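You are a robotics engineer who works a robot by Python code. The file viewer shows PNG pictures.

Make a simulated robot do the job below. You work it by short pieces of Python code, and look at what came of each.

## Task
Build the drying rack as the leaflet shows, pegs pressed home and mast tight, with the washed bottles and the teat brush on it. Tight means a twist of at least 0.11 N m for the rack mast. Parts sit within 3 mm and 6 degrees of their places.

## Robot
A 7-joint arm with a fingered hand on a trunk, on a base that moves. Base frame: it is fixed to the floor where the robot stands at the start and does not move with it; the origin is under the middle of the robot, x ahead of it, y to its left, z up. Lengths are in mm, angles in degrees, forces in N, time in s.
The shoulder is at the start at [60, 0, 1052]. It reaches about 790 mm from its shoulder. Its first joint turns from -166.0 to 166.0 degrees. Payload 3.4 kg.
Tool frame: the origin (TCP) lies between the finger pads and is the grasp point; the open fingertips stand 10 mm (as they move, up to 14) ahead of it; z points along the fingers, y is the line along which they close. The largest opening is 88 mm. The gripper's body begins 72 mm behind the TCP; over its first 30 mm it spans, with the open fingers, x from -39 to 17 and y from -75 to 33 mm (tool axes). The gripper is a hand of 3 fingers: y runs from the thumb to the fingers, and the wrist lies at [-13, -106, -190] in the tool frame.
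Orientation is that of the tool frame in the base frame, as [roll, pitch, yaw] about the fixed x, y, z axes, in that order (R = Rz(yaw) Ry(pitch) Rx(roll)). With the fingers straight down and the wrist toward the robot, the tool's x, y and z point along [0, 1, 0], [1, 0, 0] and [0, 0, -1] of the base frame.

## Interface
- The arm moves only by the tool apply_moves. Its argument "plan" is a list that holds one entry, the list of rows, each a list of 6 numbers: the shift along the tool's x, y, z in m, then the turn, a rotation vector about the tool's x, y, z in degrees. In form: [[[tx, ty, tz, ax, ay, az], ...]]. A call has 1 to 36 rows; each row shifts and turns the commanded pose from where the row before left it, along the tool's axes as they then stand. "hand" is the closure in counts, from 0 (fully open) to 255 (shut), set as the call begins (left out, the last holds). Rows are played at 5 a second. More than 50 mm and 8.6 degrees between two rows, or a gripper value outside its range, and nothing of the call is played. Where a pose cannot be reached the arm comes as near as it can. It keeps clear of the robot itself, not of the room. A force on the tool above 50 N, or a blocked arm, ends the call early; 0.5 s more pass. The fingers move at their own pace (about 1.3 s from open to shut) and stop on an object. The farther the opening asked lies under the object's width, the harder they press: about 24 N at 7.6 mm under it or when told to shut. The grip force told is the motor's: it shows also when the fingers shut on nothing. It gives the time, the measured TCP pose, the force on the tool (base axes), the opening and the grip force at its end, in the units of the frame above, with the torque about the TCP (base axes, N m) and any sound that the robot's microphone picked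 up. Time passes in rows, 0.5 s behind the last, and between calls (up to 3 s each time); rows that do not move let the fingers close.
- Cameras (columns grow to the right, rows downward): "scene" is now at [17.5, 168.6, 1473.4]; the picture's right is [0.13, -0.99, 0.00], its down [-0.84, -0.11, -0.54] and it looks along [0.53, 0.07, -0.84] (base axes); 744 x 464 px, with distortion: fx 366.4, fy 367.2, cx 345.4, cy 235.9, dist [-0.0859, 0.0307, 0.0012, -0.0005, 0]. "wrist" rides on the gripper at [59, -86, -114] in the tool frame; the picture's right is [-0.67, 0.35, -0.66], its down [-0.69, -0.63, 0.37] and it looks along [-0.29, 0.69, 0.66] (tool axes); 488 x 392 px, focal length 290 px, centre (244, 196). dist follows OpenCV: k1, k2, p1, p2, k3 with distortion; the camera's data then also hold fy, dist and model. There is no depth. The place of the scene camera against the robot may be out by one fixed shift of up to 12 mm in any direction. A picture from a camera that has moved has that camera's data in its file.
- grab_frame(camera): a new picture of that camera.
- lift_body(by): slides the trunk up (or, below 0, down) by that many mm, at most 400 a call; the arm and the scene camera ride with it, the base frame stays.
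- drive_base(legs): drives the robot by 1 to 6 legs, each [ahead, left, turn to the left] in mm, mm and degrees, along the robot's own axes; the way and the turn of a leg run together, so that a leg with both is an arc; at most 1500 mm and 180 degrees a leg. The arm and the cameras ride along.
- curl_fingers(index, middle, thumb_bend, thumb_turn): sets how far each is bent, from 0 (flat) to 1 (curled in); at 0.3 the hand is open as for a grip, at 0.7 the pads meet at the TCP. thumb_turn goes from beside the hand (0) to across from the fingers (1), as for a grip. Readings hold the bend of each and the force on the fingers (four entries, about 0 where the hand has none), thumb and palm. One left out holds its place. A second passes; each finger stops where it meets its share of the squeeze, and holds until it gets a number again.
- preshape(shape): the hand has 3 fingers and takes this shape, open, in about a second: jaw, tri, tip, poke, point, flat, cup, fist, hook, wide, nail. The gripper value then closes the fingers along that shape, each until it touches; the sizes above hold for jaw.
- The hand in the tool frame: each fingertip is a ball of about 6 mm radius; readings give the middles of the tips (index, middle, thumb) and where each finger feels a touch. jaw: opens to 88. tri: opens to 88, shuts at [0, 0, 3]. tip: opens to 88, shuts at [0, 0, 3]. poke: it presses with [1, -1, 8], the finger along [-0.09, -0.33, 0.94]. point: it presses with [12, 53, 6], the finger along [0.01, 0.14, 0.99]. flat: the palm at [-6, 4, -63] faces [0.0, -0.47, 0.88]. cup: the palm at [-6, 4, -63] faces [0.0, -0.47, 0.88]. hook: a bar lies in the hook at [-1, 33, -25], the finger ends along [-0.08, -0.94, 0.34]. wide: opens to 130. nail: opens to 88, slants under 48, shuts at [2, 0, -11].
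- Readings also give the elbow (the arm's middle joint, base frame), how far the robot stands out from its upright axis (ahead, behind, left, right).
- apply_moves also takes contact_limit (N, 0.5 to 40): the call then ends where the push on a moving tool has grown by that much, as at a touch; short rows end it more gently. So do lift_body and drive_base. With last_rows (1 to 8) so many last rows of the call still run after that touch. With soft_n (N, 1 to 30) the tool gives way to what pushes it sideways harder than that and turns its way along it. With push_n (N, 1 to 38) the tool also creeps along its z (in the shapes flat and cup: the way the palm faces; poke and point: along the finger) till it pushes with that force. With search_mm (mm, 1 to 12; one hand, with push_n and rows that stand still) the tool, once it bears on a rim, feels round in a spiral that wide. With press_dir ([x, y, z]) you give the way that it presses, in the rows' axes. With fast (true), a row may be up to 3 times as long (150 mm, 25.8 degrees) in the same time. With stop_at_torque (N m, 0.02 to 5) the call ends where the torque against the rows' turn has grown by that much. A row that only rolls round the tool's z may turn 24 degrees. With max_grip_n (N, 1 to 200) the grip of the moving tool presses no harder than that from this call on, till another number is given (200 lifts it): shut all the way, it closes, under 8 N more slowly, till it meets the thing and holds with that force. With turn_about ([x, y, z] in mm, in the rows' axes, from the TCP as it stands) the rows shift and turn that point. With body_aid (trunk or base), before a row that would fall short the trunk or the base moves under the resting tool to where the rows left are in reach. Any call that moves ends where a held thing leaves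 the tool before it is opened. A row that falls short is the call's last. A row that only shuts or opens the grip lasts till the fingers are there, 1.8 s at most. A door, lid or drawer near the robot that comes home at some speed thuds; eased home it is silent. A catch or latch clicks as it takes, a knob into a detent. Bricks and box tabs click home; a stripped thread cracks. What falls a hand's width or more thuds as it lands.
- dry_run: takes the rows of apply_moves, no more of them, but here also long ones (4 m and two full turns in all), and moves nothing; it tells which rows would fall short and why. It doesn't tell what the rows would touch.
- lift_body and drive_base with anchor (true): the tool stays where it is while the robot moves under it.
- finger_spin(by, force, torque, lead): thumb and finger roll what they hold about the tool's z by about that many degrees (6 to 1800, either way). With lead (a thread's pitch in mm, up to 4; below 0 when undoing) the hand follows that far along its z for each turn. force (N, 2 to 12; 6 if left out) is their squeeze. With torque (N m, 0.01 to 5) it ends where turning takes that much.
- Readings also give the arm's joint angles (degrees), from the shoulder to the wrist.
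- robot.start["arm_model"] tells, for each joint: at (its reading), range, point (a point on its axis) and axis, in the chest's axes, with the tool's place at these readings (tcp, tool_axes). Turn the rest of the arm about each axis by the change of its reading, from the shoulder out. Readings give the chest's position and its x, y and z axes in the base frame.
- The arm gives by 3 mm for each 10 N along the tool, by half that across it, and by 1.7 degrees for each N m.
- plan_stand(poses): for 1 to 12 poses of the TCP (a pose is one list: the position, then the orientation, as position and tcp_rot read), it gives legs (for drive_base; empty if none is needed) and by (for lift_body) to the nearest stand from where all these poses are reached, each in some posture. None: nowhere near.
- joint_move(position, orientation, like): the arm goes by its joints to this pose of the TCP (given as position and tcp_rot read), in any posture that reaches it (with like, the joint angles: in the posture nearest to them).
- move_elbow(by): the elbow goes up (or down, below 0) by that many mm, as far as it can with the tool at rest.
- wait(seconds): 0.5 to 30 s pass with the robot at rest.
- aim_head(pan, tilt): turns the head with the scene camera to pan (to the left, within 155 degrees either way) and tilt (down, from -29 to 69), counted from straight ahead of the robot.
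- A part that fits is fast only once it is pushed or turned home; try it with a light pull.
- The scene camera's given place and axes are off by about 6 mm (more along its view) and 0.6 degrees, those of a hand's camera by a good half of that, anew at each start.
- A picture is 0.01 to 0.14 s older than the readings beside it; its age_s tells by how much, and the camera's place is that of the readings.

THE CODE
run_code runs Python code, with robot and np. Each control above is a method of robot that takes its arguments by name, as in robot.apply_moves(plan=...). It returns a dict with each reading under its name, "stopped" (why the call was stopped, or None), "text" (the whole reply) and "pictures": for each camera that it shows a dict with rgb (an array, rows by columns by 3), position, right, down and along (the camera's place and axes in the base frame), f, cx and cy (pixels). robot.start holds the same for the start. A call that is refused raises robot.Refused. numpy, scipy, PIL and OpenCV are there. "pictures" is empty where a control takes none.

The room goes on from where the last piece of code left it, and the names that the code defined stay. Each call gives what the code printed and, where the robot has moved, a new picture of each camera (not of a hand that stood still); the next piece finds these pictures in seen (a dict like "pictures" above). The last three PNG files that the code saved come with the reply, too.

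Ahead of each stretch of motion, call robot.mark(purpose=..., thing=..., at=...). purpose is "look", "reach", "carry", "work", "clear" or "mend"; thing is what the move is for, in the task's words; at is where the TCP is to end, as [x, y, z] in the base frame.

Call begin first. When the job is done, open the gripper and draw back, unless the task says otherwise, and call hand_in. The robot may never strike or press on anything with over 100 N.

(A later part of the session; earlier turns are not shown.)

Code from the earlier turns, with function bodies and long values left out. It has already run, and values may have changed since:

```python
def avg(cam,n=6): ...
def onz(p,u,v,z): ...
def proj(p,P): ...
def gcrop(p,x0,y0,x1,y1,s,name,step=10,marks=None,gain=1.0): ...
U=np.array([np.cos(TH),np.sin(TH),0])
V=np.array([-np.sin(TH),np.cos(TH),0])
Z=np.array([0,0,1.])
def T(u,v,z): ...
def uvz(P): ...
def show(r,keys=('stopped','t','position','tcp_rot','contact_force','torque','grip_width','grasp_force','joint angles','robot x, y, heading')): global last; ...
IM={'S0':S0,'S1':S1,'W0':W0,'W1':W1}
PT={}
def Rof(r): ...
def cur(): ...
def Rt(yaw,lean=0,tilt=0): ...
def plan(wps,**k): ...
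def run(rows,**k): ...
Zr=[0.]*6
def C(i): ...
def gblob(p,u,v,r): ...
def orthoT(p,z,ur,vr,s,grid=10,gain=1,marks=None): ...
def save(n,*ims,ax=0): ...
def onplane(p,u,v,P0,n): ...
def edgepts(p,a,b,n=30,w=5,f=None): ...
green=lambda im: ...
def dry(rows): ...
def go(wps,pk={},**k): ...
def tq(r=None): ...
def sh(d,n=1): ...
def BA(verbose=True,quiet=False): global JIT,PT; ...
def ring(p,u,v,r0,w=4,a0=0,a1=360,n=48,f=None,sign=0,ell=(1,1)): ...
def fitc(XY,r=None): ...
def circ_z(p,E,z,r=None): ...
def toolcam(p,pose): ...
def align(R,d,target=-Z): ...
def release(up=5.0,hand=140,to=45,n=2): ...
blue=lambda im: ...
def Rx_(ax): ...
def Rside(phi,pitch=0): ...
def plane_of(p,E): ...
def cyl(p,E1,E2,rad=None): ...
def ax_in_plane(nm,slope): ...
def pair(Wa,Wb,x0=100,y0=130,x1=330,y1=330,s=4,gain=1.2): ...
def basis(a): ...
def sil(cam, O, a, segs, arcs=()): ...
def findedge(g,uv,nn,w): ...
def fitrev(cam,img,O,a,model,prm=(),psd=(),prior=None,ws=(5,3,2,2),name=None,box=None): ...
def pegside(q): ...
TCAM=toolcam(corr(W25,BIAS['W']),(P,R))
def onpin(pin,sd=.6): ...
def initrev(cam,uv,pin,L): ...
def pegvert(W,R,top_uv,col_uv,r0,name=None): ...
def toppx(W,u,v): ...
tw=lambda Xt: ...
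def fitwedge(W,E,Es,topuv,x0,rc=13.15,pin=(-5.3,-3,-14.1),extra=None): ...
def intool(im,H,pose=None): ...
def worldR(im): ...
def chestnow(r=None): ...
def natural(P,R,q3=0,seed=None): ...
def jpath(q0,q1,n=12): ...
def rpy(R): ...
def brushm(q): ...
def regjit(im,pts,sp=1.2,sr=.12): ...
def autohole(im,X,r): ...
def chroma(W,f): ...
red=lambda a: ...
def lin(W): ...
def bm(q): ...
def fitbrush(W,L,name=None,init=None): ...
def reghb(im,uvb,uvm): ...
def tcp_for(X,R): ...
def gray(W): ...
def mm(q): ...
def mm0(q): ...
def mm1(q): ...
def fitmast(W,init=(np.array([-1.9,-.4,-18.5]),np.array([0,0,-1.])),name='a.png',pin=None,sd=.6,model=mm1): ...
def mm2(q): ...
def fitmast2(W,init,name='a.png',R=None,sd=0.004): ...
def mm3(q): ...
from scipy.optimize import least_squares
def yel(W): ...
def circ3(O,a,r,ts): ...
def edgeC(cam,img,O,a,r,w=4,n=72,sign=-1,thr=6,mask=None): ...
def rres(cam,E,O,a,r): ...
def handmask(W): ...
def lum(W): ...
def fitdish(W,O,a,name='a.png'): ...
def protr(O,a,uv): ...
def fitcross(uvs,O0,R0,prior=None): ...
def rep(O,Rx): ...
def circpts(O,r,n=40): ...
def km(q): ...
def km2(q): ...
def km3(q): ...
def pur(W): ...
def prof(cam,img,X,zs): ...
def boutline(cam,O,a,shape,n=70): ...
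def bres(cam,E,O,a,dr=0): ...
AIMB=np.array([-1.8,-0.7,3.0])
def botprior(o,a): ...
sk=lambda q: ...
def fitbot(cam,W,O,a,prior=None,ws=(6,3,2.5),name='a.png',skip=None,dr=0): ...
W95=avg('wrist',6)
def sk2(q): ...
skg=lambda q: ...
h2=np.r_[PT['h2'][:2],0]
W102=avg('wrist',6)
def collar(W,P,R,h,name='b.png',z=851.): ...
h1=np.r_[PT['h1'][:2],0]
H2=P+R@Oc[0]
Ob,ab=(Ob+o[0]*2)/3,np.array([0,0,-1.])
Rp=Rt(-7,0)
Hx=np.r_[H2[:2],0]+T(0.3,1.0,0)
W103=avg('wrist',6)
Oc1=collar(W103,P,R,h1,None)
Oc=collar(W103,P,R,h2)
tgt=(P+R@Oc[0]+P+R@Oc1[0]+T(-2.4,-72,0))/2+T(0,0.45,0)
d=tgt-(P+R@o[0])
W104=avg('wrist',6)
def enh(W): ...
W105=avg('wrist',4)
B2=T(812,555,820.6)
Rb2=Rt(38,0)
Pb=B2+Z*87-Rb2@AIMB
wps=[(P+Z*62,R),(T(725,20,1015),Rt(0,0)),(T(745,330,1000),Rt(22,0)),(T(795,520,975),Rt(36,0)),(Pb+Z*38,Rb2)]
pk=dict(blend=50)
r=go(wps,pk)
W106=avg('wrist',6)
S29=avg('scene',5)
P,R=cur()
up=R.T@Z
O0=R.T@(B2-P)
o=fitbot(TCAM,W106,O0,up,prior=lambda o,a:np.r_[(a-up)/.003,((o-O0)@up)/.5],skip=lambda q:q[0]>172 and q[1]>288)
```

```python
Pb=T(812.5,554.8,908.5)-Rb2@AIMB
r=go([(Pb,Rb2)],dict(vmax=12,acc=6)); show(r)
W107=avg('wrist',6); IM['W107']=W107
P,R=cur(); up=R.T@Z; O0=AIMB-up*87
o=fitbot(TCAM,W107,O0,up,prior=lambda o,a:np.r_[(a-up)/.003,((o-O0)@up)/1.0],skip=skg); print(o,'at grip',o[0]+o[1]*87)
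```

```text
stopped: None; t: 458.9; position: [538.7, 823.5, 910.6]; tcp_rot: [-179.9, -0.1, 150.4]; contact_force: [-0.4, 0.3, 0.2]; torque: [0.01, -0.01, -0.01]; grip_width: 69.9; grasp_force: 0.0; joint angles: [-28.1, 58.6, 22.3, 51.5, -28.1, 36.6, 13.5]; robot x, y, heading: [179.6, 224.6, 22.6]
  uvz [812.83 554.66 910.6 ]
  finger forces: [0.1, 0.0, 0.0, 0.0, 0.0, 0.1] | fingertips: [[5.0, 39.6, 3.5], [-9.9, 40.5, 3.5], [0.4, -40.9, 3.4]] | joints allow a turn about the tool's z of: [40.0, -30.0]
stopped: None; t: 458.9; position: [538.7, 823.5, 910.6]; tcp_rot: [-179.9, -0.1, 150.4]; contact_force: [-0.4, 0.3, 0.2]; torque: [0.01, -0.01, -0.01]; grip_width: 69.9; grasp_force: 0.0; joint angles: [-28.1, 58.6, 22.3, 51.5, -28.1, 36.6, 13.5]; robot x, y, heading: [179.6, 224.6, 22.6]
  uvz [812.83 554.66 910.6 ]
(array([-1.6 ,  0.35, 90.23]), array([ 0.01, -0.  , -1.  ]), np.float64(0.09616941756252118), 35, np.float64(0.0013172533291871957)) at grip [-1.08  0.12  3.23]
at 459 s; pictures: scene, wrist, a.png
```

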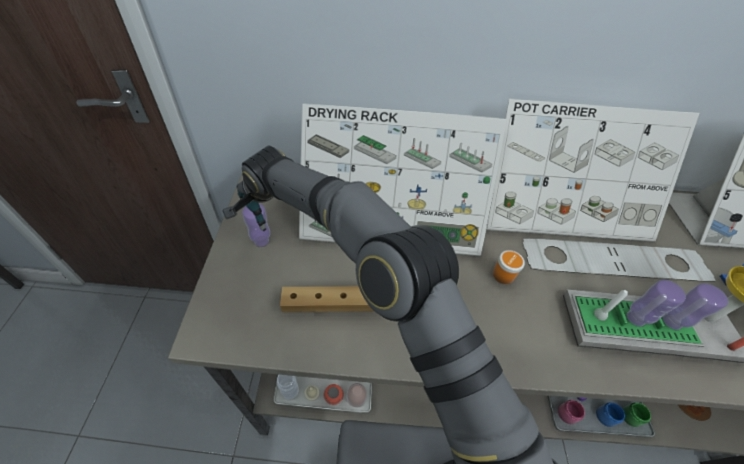

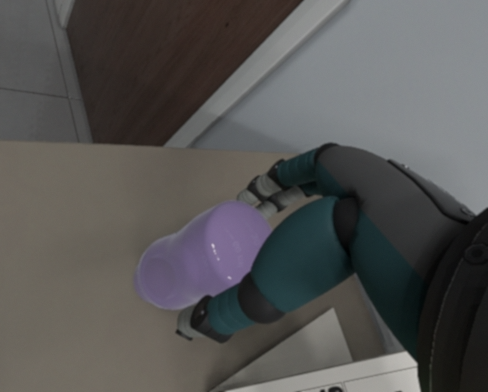

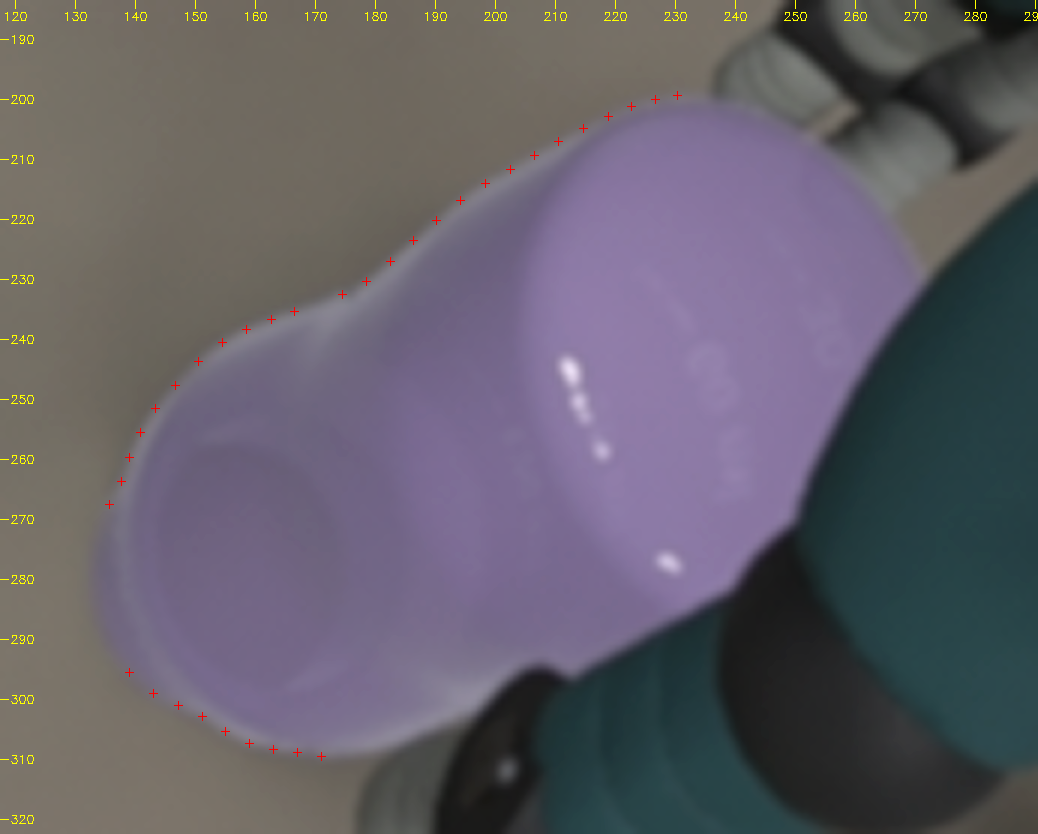

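```python
r=run([Zr]*2,hand=255,max_grip_n=10); show(r)
W108=avg('wrist',6); IM['W108']=W108
o=fitbot(TCAM,W108,o[0],o[1],prior=lambda o,a:[(o[2]-90.1)/.5],skip=skg,name=None); print(o,'at grip',o[0]+o[1]*87)
Ob,ab=o[0],o[1]; pinb=Ob+ab*87
assert r['grasp_force']>7 and r['grip_width']>35
P,R=cur()
H1=T(661.7,-164.2,0); Rp=Rt(-7,0)
robot.mark(purpose="carry",thing="washed bottle",at=list(map(float,H1+Z*941)))
wps=[(T(806,553,975),R),(T(745,420,1030),Rt(28,0)),(T(715,110,1052),Rt(6,0)),(T(680,-95,1052),Rt(-5,0)),(H1+Z*950-Rp@Ob,Rp)]
pk=dict(vmax=40,acc=8,blend=70)
r=go(wps,pk); show(r)
W109=avg('wrist',6); IM['W109']=W109
P,R=cur(); up=R.T@Z
o=fitbot(TCAM,W109,Ob,ab,prior=lambda o,a:np.r_[(o[2]-90.1)/.5,((o+a*87)[:2]-pinb[:2])/.7],skip=skg,ws=(7,3,2.5),name='a.png'); print(o,'at grip',o[0]+o[1]*87,'axis',uvz(R@o[1]),'neck',uvz(P+R@o[0]))
Oc=collar(W109,P,R,H1); print(Oc,uvz(P+R@Oc[0]))
```

```text
stopped: None; t: 460.8; position: [538.7, 823.7, 910.7]; tcp_rot: [-179.9, -0.1, 150.4]; contact_force: [0.2, -0.1, 0.6]; torque: [-0.01, 0.02, -0.03]; grip_width: 40.2; grasp_force: 9.7; joint angles: [-28.1, 58.6, 22.3, 51.4, -28.1, 36.6, 13.6]; robot x, y, heading: [179.6, 224.6, 22.6]
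  uvz [812.91 554.85 910.7 ]
  mean force: [-0.02, 0.0, 0.11] | finger forces: [6.2, 3.9, 0.0, 0.0, 9.7, 0.0] | fingertips: [[5.3, 26.2, 2.5], [-9.5, 24.7, 3.9], [-0.2, -28.6, 2.1]] | touch: [[5.6, 22.1, 2.9], [-7.7, 21.5, 3.4], [-0.1, -25.1, 1.8]] | joints allow a turn about the tool's z of: [40.0, -30.0]
stopped: None; t: 460.8; position: [538.7, 823.7, 910.7]; tcp_rot: [-179.9, -0.1, 150.4]; contact_force: [0.2, -0.1, 0.6]; torque: [-0.01, 0.02, -0.03]; grip_width: 40.2; grasp_force: 9.7; joint angles: [-28.1, 58.6, 22.3, 51.4, -28.1, 36.6, 13.6]; robot x, y, heading: [179.6, 224.6, 22.6]
  uvz [812.91 554.85 910.7 ]
(array([-1.52, -0.66, 90.13]), array([ 0.01, -0.01, -1.  ]), np.float64(0.07094687829644997), 36, np.float64(0.016998503437310575)) at grip [-0.42 -1.46  3.14]
stopped: None; t: 467.0; position: [670.6, 104.6, 1041.7]; tcp_rot: [180.0, 0.0, 105.6]; contact_force: [0.2, -1.0, -1.1]; torque: [0.0, -0.02, 0.0]; grip_width: 39.2; grasp_force: 10.3; joint angles: [35.6, 11.3, -17.7, 98.6, 39.2, 49.4, -65.7]; robot x, y, heading: [179.6, 224.6, 22.6]
  uvz [ 659.58 -159.99 1041.7 ]
  finger forces: [5.8, 3.8, 0.0, 0.0, 9.2, 0.1] | fingertips: [[4.6, 25.0, 2.4], [-9.0, 23.9, 3.4], [1.2, -28.7, 2.3]] | touch: [[5.3, 22.1, 3.4], [-8.2, 21.2, 4.5], [2.6, -25.2, 2.5]] | joints allow a turn about the tool's z of: [160.0, -90.0]
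stopped: None; t: 467.0; position: [670.6, 104.6, 1041.7]; tcp_rot: [180.0, 0.0, 105.6]; contact_force: [0.2, -1.0, -1.1]; torque: [0.0, -0.02, 0.0]; grip_width: 39.2; grasp_force: 10.3; joint angles: [35.6, 11.3, -17.7, 98.6, 39.2, 49.4, -65.7]; robot x, y, heading: [179.6, 224.6, 22.6]
  uvz [ 659.58 -159.99 1041.7 ]
(array([-0.09, -1.6 , 89.99]), array([-0.,  0., -1.]), np.float64(0.18284860290617644), 29, np.float64(0.0613544957283807)) at grip [-0.5  -1.5   2.99] axis [ 0. -0.  1.] neck [ 657.98 -159.88  951.71]
(array([ -4.77,   1.76, 190.7 ]), np.float64(13.064231366648766), 28) [ 660.76 -164.93  851.  ]
at 467 s; pictures: scene, wrist, a.png, b.png
```

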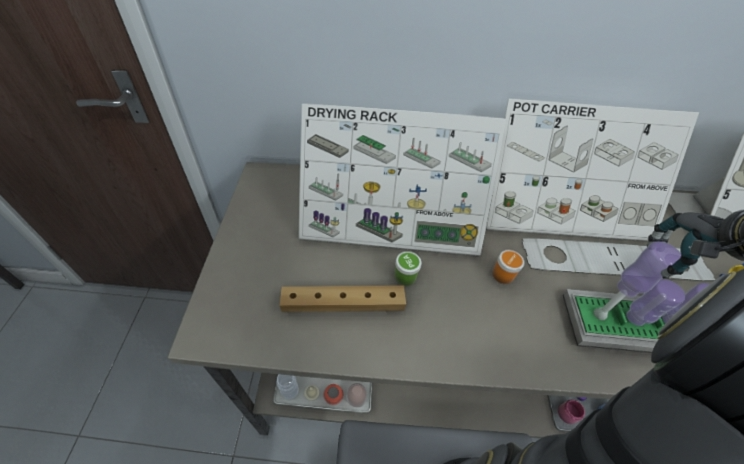

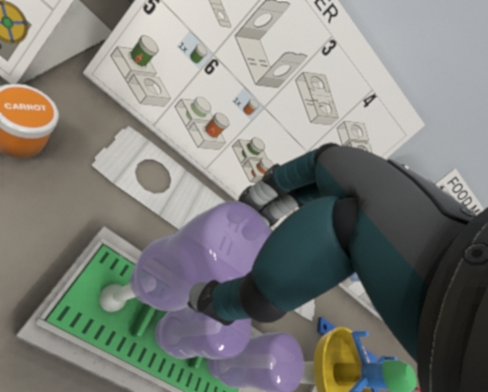

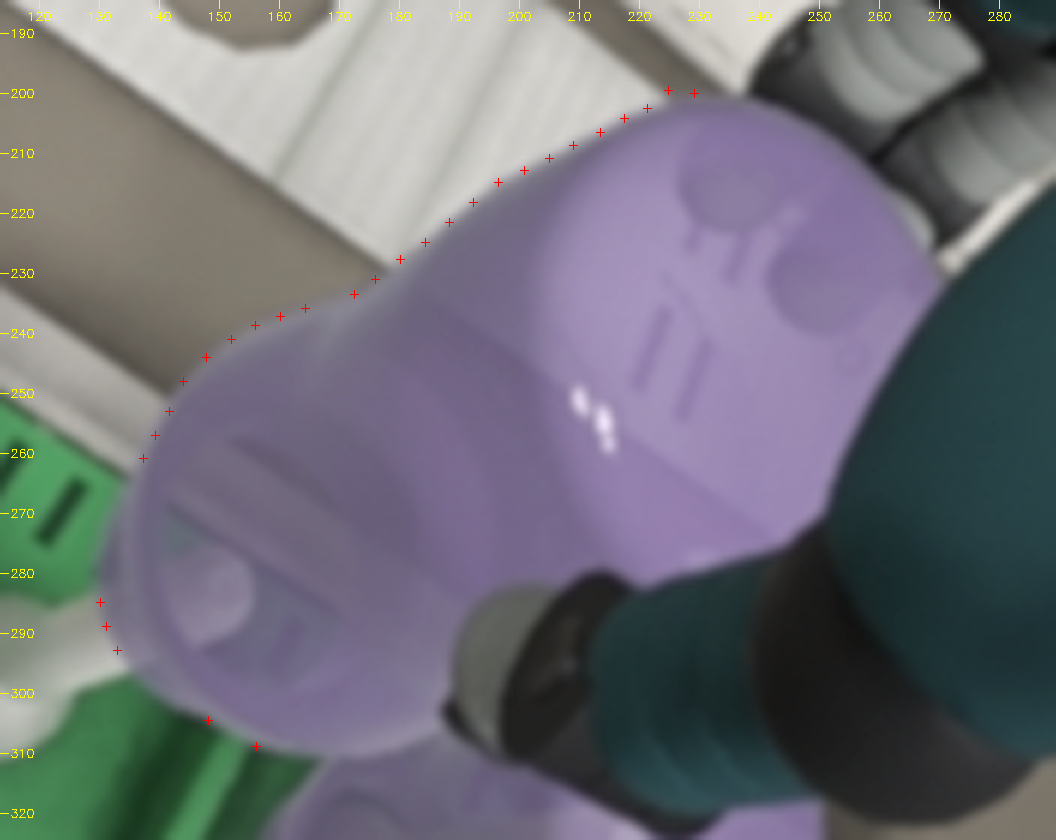

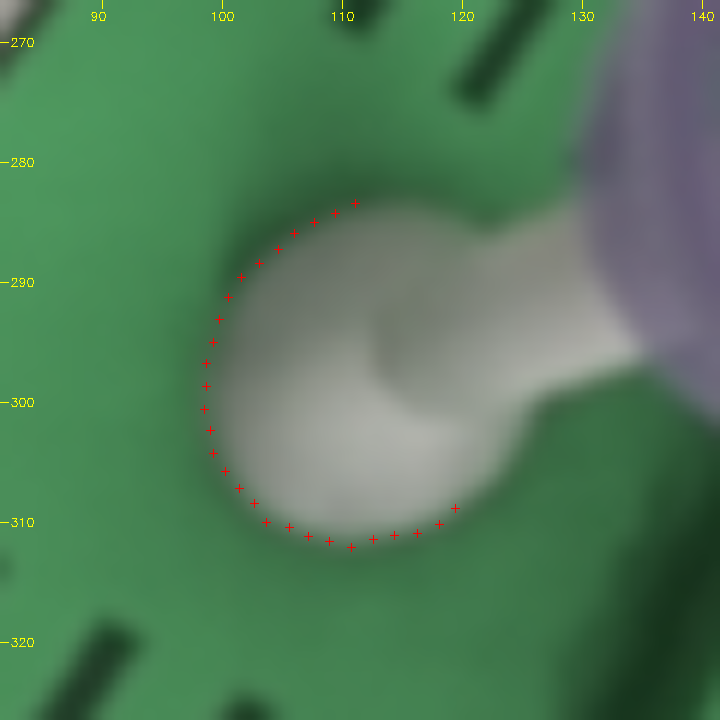

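```python
r=run(sh(T(2.0,-2.8,-4))+sh(T(0.8,-1.2,-12))+sh(-Z*18)+sh(-Z*12)+sh(-Z*5)); show(r)
W110=avg('wrist',6); IM['W110']=W110
P,R=cur(); up=R.T@Z
o=fitbot(TCAM,W110,o[0],o[1],prior=lambda o,a:np.r_[(o[2]-90.1)/.5,((o+a*87)[:2]-pinb[:2])/.7],skip=skg,name='a.png'); print(o,'at grip',o[0]+o[1]*87,'axis',uvz(R@o[1]),'neck',uvz(P+R@o[0]))
Oc=collar(W110,P,R,H1); print(Oc,uvz(P+R@Oc[0]))
d=P+R@Oc[0]+T(0,0.1,0)-(P+R@o[0]); print(uvz(d))
```

```text
stopped: None; t: 468.6; position: [675.5, 103.5, 988.3]; tcp_rot: [180.0, 0.0, 105.6]; contact_force: [-0.5, 0.0, 0.1]; torque: [0.0, -0.03, 0.01]; grip_width: 39.2; grasp_force: 10.2; joint angles: [37.4, 15.7, -15.9, 102.8, 45.7, 43.2, -73.8]; robot x, y, heading: [179.6, 224.6, 22.6]
  uvz [ 663.69 -162.88  988.3 ]
  finger forces: [5.8, 3.9, 0.1, 0.0, 9.2, 0.0] | fingertips: [[4.6, 25.0, 2.4], [-9.0, 23.9, 3.4], [1.2, -28.7, 2.3]] | touch: [[5.4, 22.6, 3.0], [-7.7, 20.9, 4.3], [1.7, -24.8, 1.7]] | joints allow a turn about the tool's z of: [30.0, -100.0]
stopped: None; t: 468.6; position: [675.5, 103.5, 988.3]; tcp_rot: [180.0, 0.0, 105.6]; contact_force: [-0.5, 0.0, 0.1]; torque: [0.0, -0.03, 0.01]; grip_width: 39.2; grasp_force: 10.2; joint angles: [37.4, 15.7, -15.9, 102.8, 45.7, 43.2, -73.8]; robot x, y, heading: [179.6, 224.6, 22.6]
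  uvz [ 663.69 -162.88  988.3 ]
(array([-0.03, -1.68, 90.06]), array([-0.01, -0.  , -1.  ]), np.float64(0.16558497548822793), 32, np.float64(-0.03497620786527378)) at grip [-0.56 -1.84  3.07] axis [-0.   -0.01  1.  ] neck [ 662.02 -162.71  898.24]
(array([ -0.78,  -2.9 , 137.3 ]), np.float64(12.91013147077911), 28) [ 660.71 -163.3   851.  ]
[ -1.31  -0.5  -47.24]
at 469 s; pictures: scene, wrist, a.png, b.png
```

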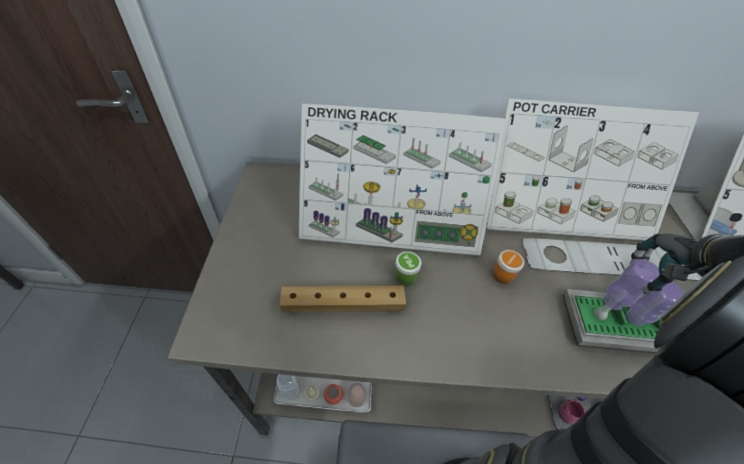

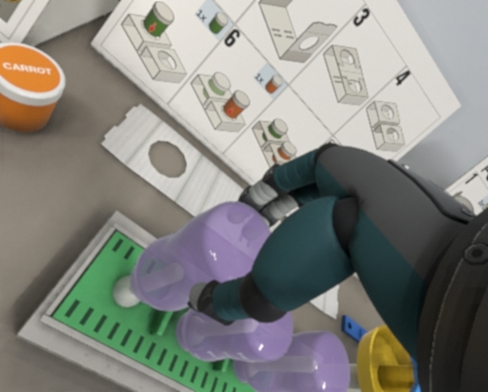

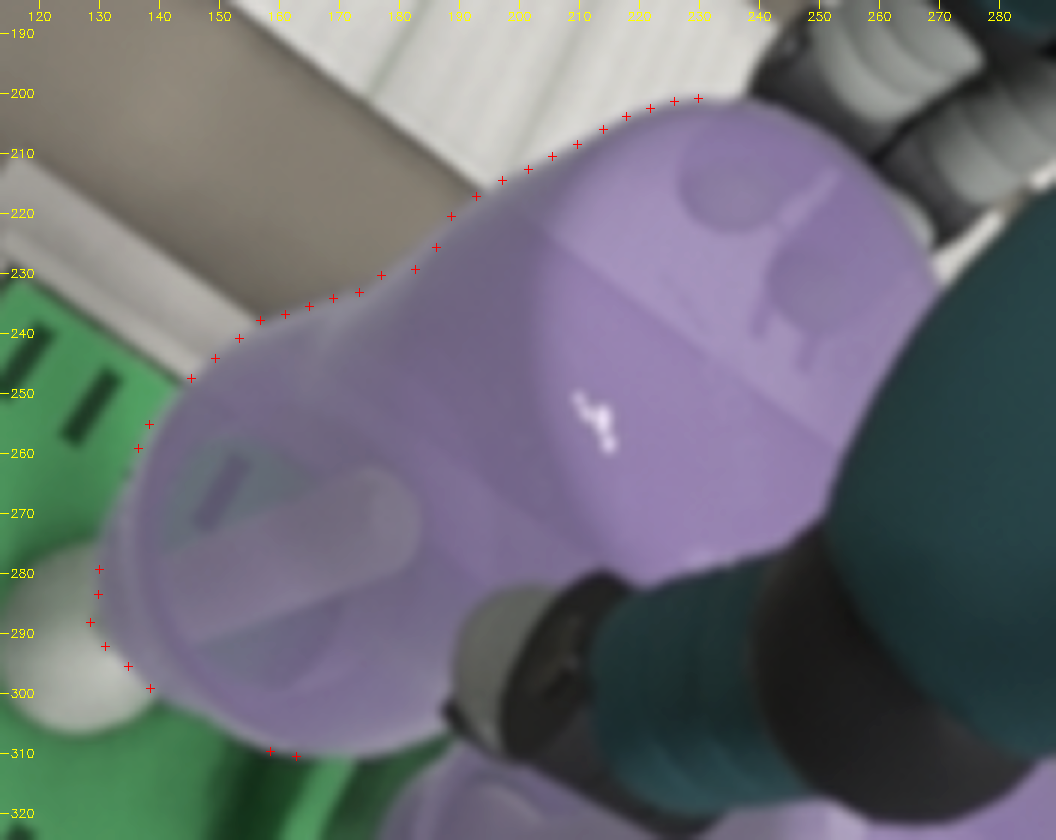

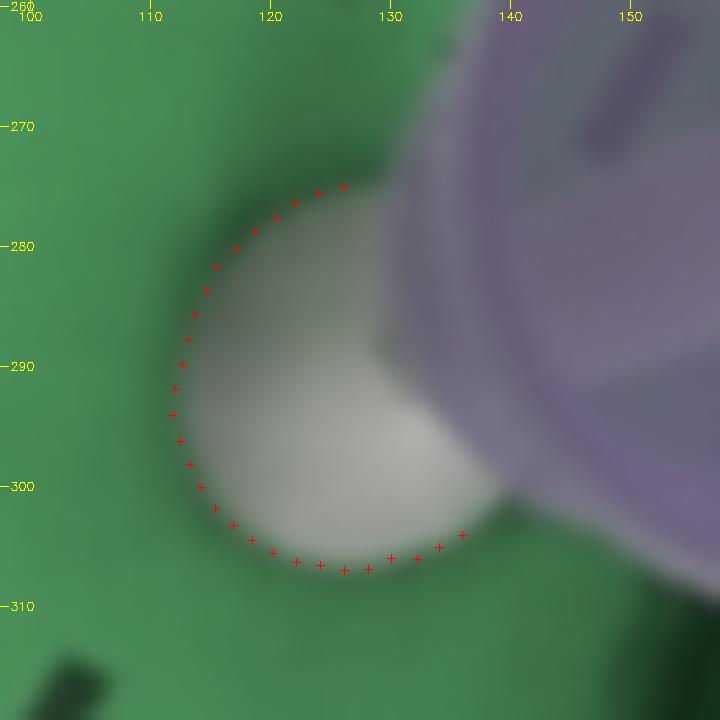

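```python
r=run(sh(np.r_[d[:2],-10])+sh(-Z*15)+sh(-Z*9)+sh(-Z*4))
r=run(sh(-Z*15,5),contact_limit=2.5); show(r)
W111=avg('wrist',6); IM['W111']=W111
pair(enh(W104),enh(W111),125,245,195,315,11,1.0)
```

```text
stopped: None; t: 469.8; position: [674.3, 101.4, 951.2]; tcp_rot: [180.0, 0.0, 105.6]; contact_force: [0.0, 0.2, 0.2]; torque: [-0.03, 0.01, 0.03]; grip_width: 39.2; grasp_force: 10.6; joint angles: [39.4, 19.0, -14.1, 105.8, 51.5, 39.1, -81.1]; robot x, y, heading: [179.6, 224.6, 22.6]
  uvz [ 661.78 -164.36  951.2 ]
  finger forces: [5.8, 4.3, 0.0, 0.0, 9.4, 0.0] | fingertips: [[4.6, 25.0, 2.4], [-9.0, 23.9, 3.4], [-0.2, -28.6, 1.7]] | touch: [[5.0, 21.7, 2.4], [-7.6, 20.8, 3.7], [-0.7, -24.1, 2.4]] | joints allow a turn about the tool's z of: [30.0, -110.0]
stopped: stopped in row 5: the force on the tool changed by as much as was asked; the commanded pose now lies on the row's line, as far along as the tool got; t: 471.5; position: [674.3, 102.2, 940.9]; tcp_rot: [-179.9, 0.0, 105.6]; contact_force: [0.4, 0.1, 0.8]; torque: [-0.04, 0.03, 0.03]; grip_width: 39.7; grasp_force: 10.0; joint angles: [40.0, 20.2, -13.3, 106.3, 53.2, 37.9, -83.2]; robot x, y, heading: [179.6, 224.6, 22.6]
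  uvz [ 662.08 -163.62  940.9 ]
  finger forces: [6.6, 4.0, 0.0, 0.1, 9.8, 0.0] | fingertips: [[4.6, 25.0, 2.4], [-9.3, 23.3, 3.2], [1.2, -28.9, 2.1]] | touch: [[4.3, 22.4, 2.7], [-8.0, 20.0, 4.1], [0.5, -25.3, 2.0]] | joints allow a turn about the tool's z of: [30.0, -110.0] | stopped in row 5: the force on the tool changed by as much as was asked; the commanded pose now lies on the row's line, as far along as the tool got
stopped: stopped in row 5: the force on the tool changed by as much as was asked; the commanded pose now lies on the row's line, as far along as the tool got; t: 471.5; position: [674.3, 102.2, 940.9]; tcp_rot: [-179.9, 0.0, 105.6]; contact_force: [0.4, 0.1, 0.8]; torque: [-0.04, 0.03, 0.03]; grip_width: 39.7; grasp_force: 10.0; joint angles: [40.0, 20.2, -13.3, 106.3, 53.2, 37.9, -83.2]; robot x, y, heading: [179.6, 224.6, 22.6]
  uvz [ 662.08 -163.62  940.9 ]
at 471 s; pictures: scene, wrist, a.png
```

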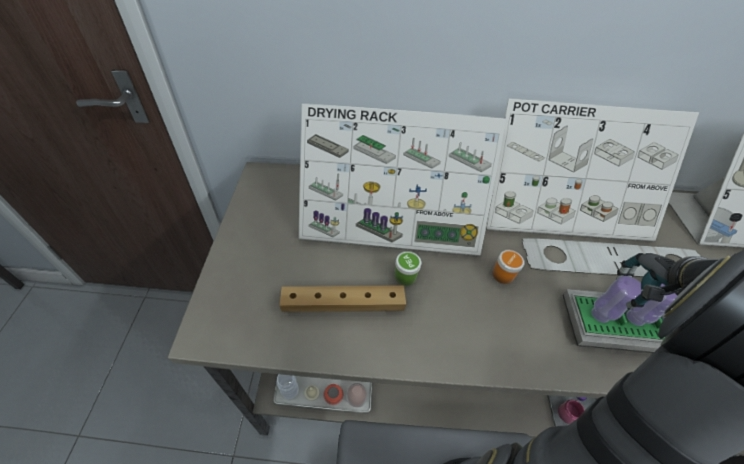

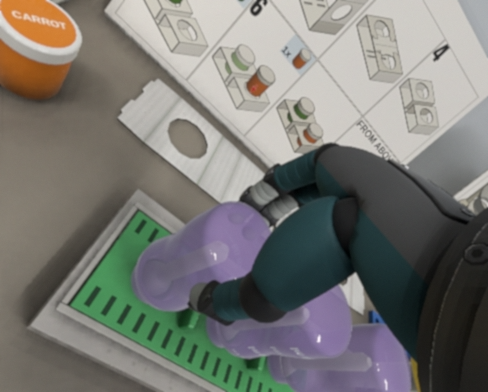

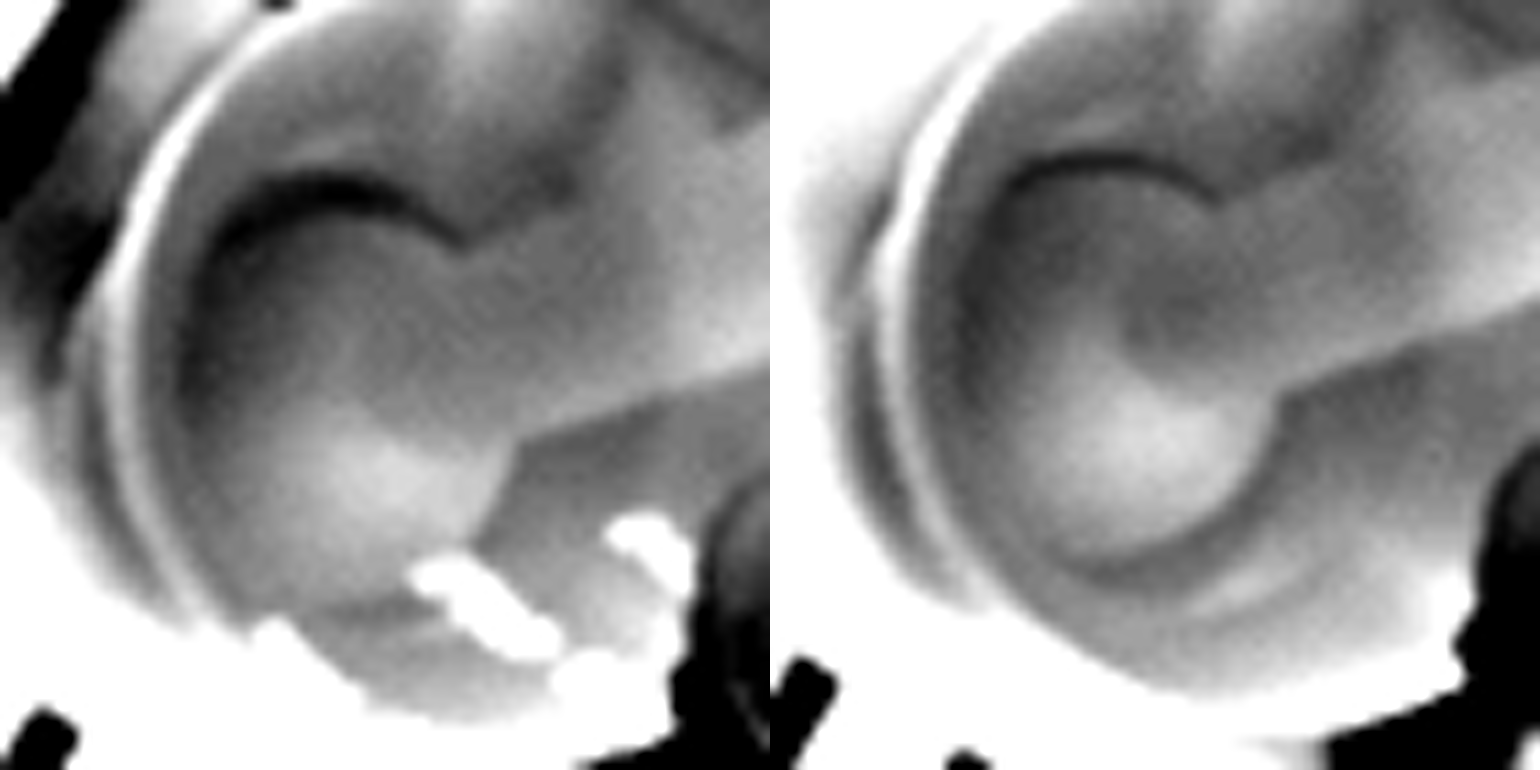

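```python
P,R=cur()
Pe=T(660,190,1040)
robot.mark(purpose="clear",thing="washed bottle",at=list(map(float,Pe)))
r=run([Zr]*2,hand=50,max_grip_n=200); show(r)
W112=avg('wrist',4); IM['W112']=W112
r=go([(P+Z*75,R),(T(690,20,1040),Rt(0,0)),(Pe,Rt(10,0))],dict(blend=55),hand=0); show(r)
robot.mark(purpose="look",thing="drying rack",at=list(map(float,Pe)))
r=robot.aim_head(pan=-32,tilt=48); last=r
S30=avg('scene',8); IM['S30']=S30
c=C('S30'); q=proj(c,T(660,-280,920))[0]; print(q)
gcrop(S30,int(q[0])-110,int(q[1])-85,int(q[0])+110,int(q[1])+75,6,'a.png',gain=1.2)
```

```text
stopped: None; t: 473.0; position: [674.3, 102.3, 940.6]; tcp_rot: [180.0, 0.0, 105.6]; contact_force: [-0.4, -0.1, -0.6]; torque: [0.01, 0.01, 0.0]; grip_width: 71.3; grasp_force: 0.1; joint angles: [40.0, 20.2, -13.3, 106.4, 53.2, 37.9, -83.3]; robot x, y, heading: [179.6, 224.6, 22.6]
  uvz [ 662.12 -163.53  940.6 ]
  mean force: [-0.07, -0.1, 0.32] | finger forces: [0.1, 0.1, 0.0, 0.0, 0.0, 0.1] | fingertips: [[5.0, 41.0, 2.6], [-9.2, 41.2, 3.7], [-0.2, -43.7, 3.0]] | joints allow a turn about the tool's z of: [30.0, -110.0]
stopped: None; t: 473.0; position: [674.3, 102.3, 940.6]; tcp_rot: [180.0, 0.0, 105.6]; contact_force: [-0.4, -0.1, -0.6]; torque: [0.01, 0.01, 0.0]; grip_width: 71.3; grasp_force: 0.1; joint angles: [40.0, 20.2, -13.3, 106.4, 53.2, 37.9, -83.3]; robot x, y, heading: [179.6, 224.6, 22.6]
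  uvz [ 662.12 -163.53  940.6 ]
stopped: None; t: 476.8; position: [538.1, 426.3, 1040.1]; tcp_rot: [180.0, 0.1, 122.4]; contact_force: [-1.1, -0.5, 0.4]; torque: [-0.01, -0.02, -0.01]; grip_width: 86.2; grasp_force: 0.1; joint angles: [13.6, -20.4, 14.4, 130.5, 17.9, 33.7, -20.0]; robot x, y, heading: [179.6, 224.6, 22.6]
  uvz [ 660.28  187.93 1040.1 ]
  finger forces: [0.0, 0.1, 0.0, 0.1, 0.0, 0.0] | fingertips: [[5.4, 48.8, 1.9], [-9.1, 49.5, 4.4], [0.2, -49.6, 0.4]] | joints allow a turn about the tool's z of: [40.0, -170.0]
stopped: None; t: 476.8; position: [538.1, 426.3, 1040.1]; tcp_rot: [180.0, 0.1, 122.4]; contact_force: [-1.1, -0.5, 0.4]; torque: [-0.01, -0.02, -0.01]; grip_width: 86.2; grasp_force: 0.1; joint angles: [13.6, -20.4, 14.4, 130.5, 17.9, 33.7, -20.0]; robot x, y, heading: [179.6, 224.6, 22.6]
  uvz [ 660.28  187.93 1040.1 ]
[453.97 206.5 ]
at 478 s; pictures: scene, wrist, a.png
```

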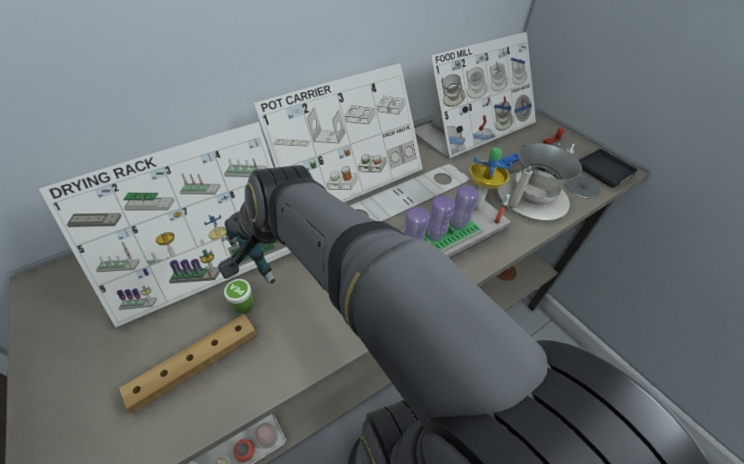

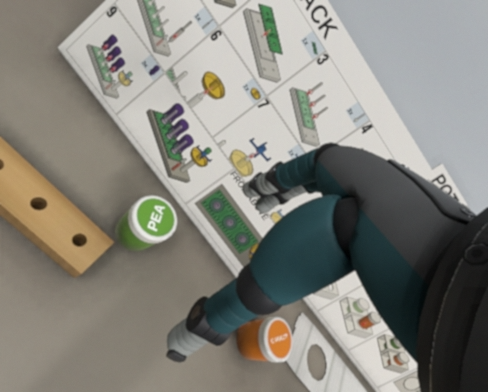

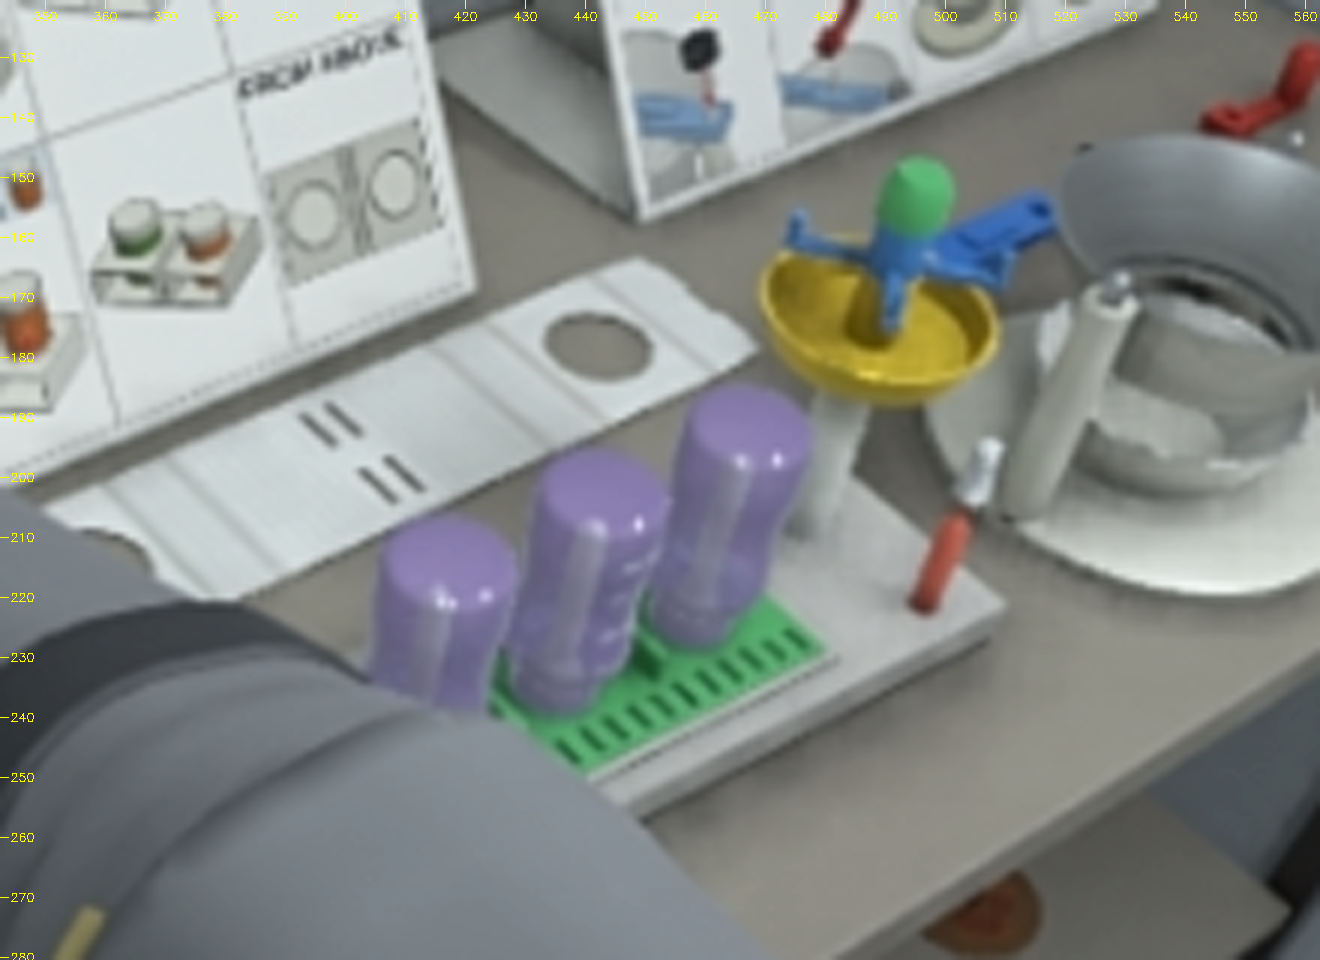

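```python
c=C('S30')
M=T(676.8,-392.2,0)
pts=[M+38.75*(np.cos(np.radians(a))*U+np.sin(np.radians(a))*V)+Z*996 for a in (43.2,133.2,223.2,313.2)]+[M+Z*1021]
pts+=[np.r_[PT[k][:2],952.3] for k in ('h1','h2','h3')]+[np.r_[PT['hb'][:2],z] for z in (845,932)]
gcrop(S30,395,135,525,255,10,'a.png',gain=1.2,marks=[tuple(proj(c,p)[0]) for p in pts])
cw=C('W109')
gcrop(W109,200,300,430,392,6,'b.png',gain=1.1,marks=[tuple(proj(cw,p)[0]) for p in pts])
pair(W111,W112,110,190,300,330,4) if False else None
# cross angle from W90 (after the knob was pressed)
c90=C('W90')
a_=onz(c90,163.7,219.3,996); b_=onz(c90,180,328,996); w=uvz(a_-b_); print('cross chord angle',np.degrees(np.arctan2(w[1],w[0])),np.linalg.norm(w),'(base short axis -1.8)')
gcrop(W112,110,190,300,330,6,'c.png',gain=1.1)
```

```text
cross chord angle -3.663642717379102 55.23422782328296 (base short axis -1.8)
at 478 s; pictures: a.png, b.png, c.png
```

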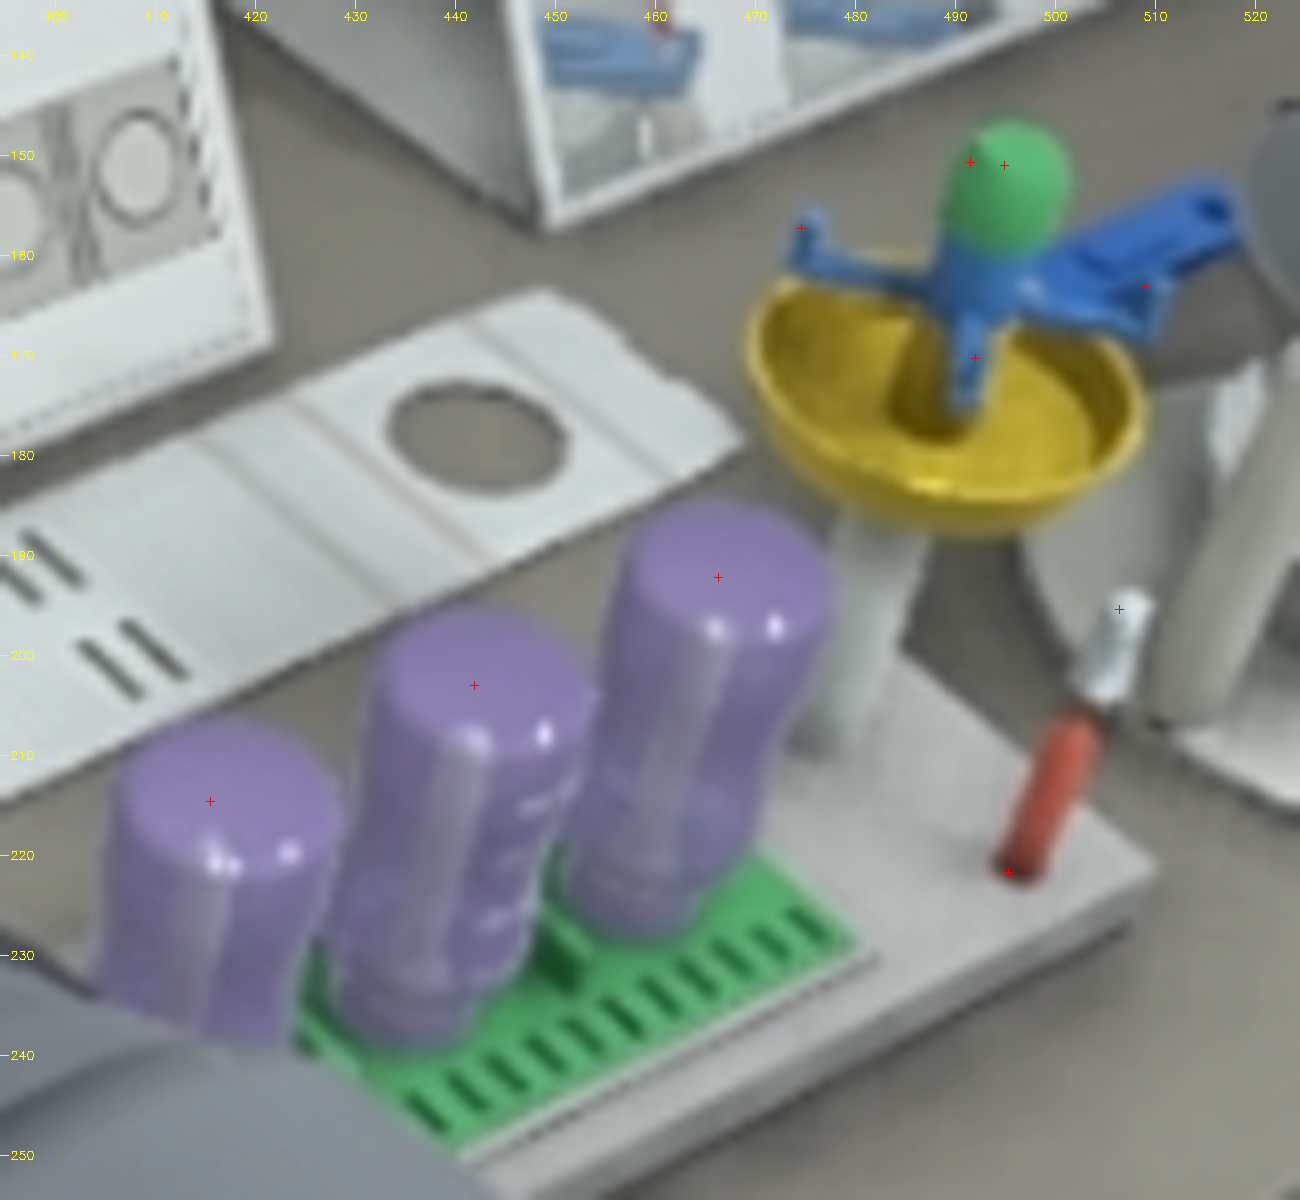

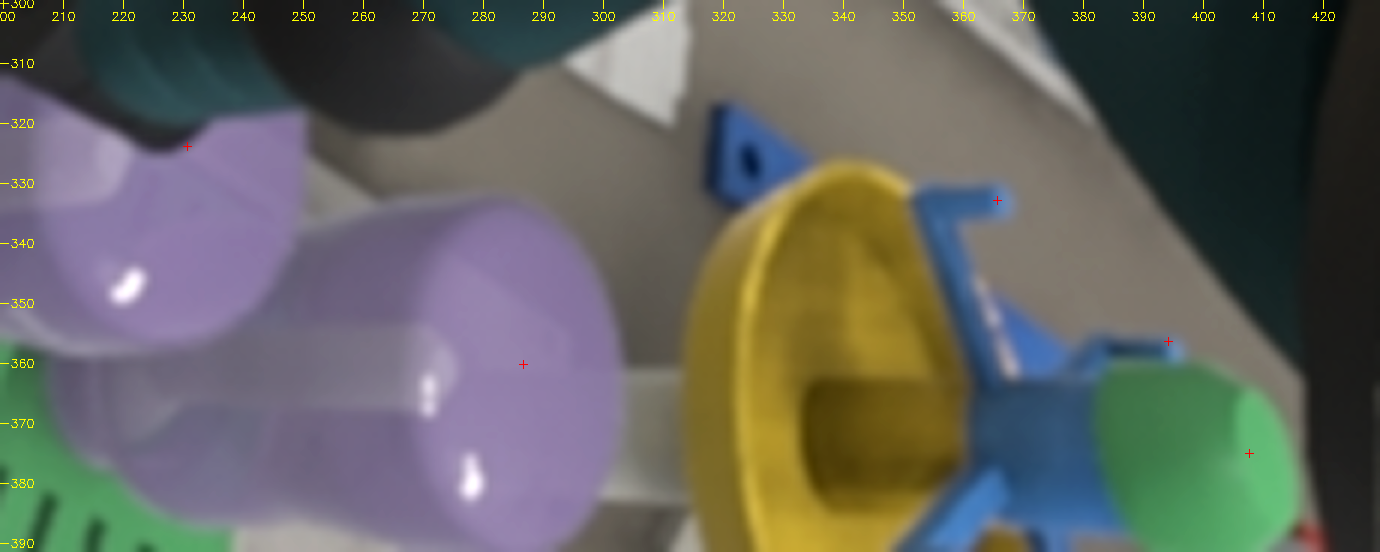

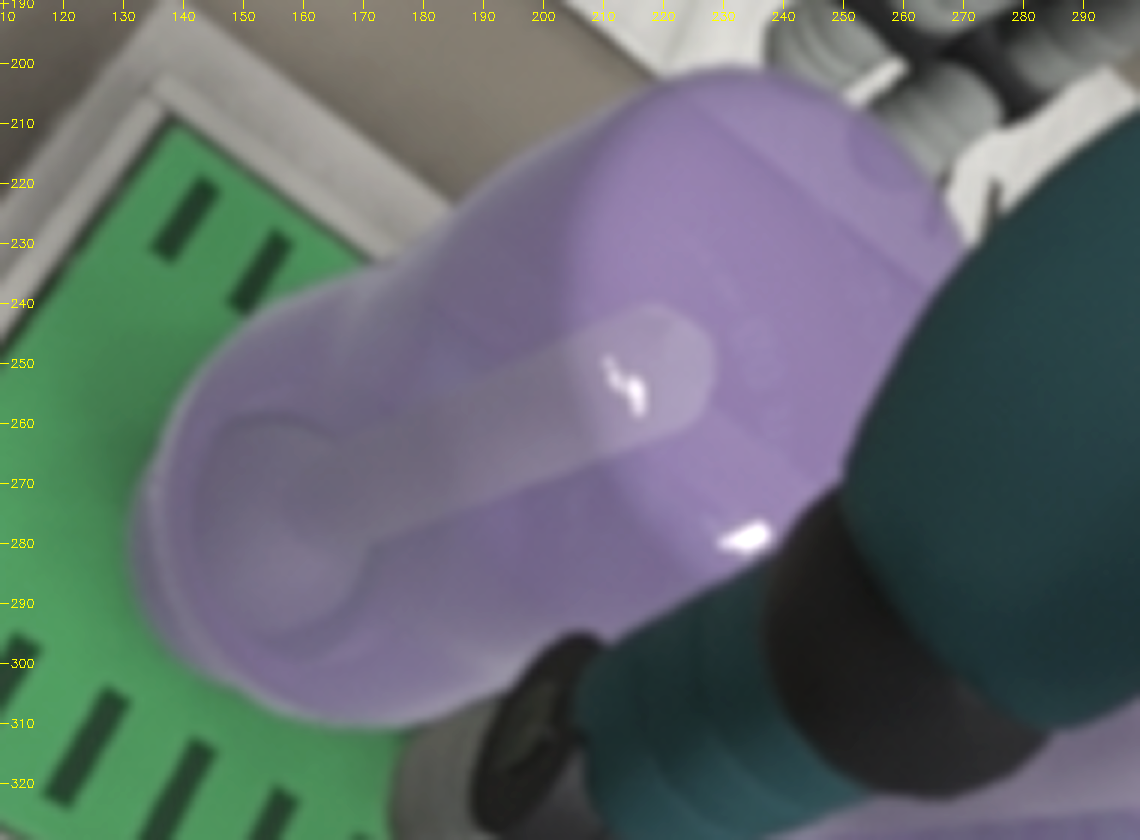

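Request:
hand_in()

```text
Handed in.
```

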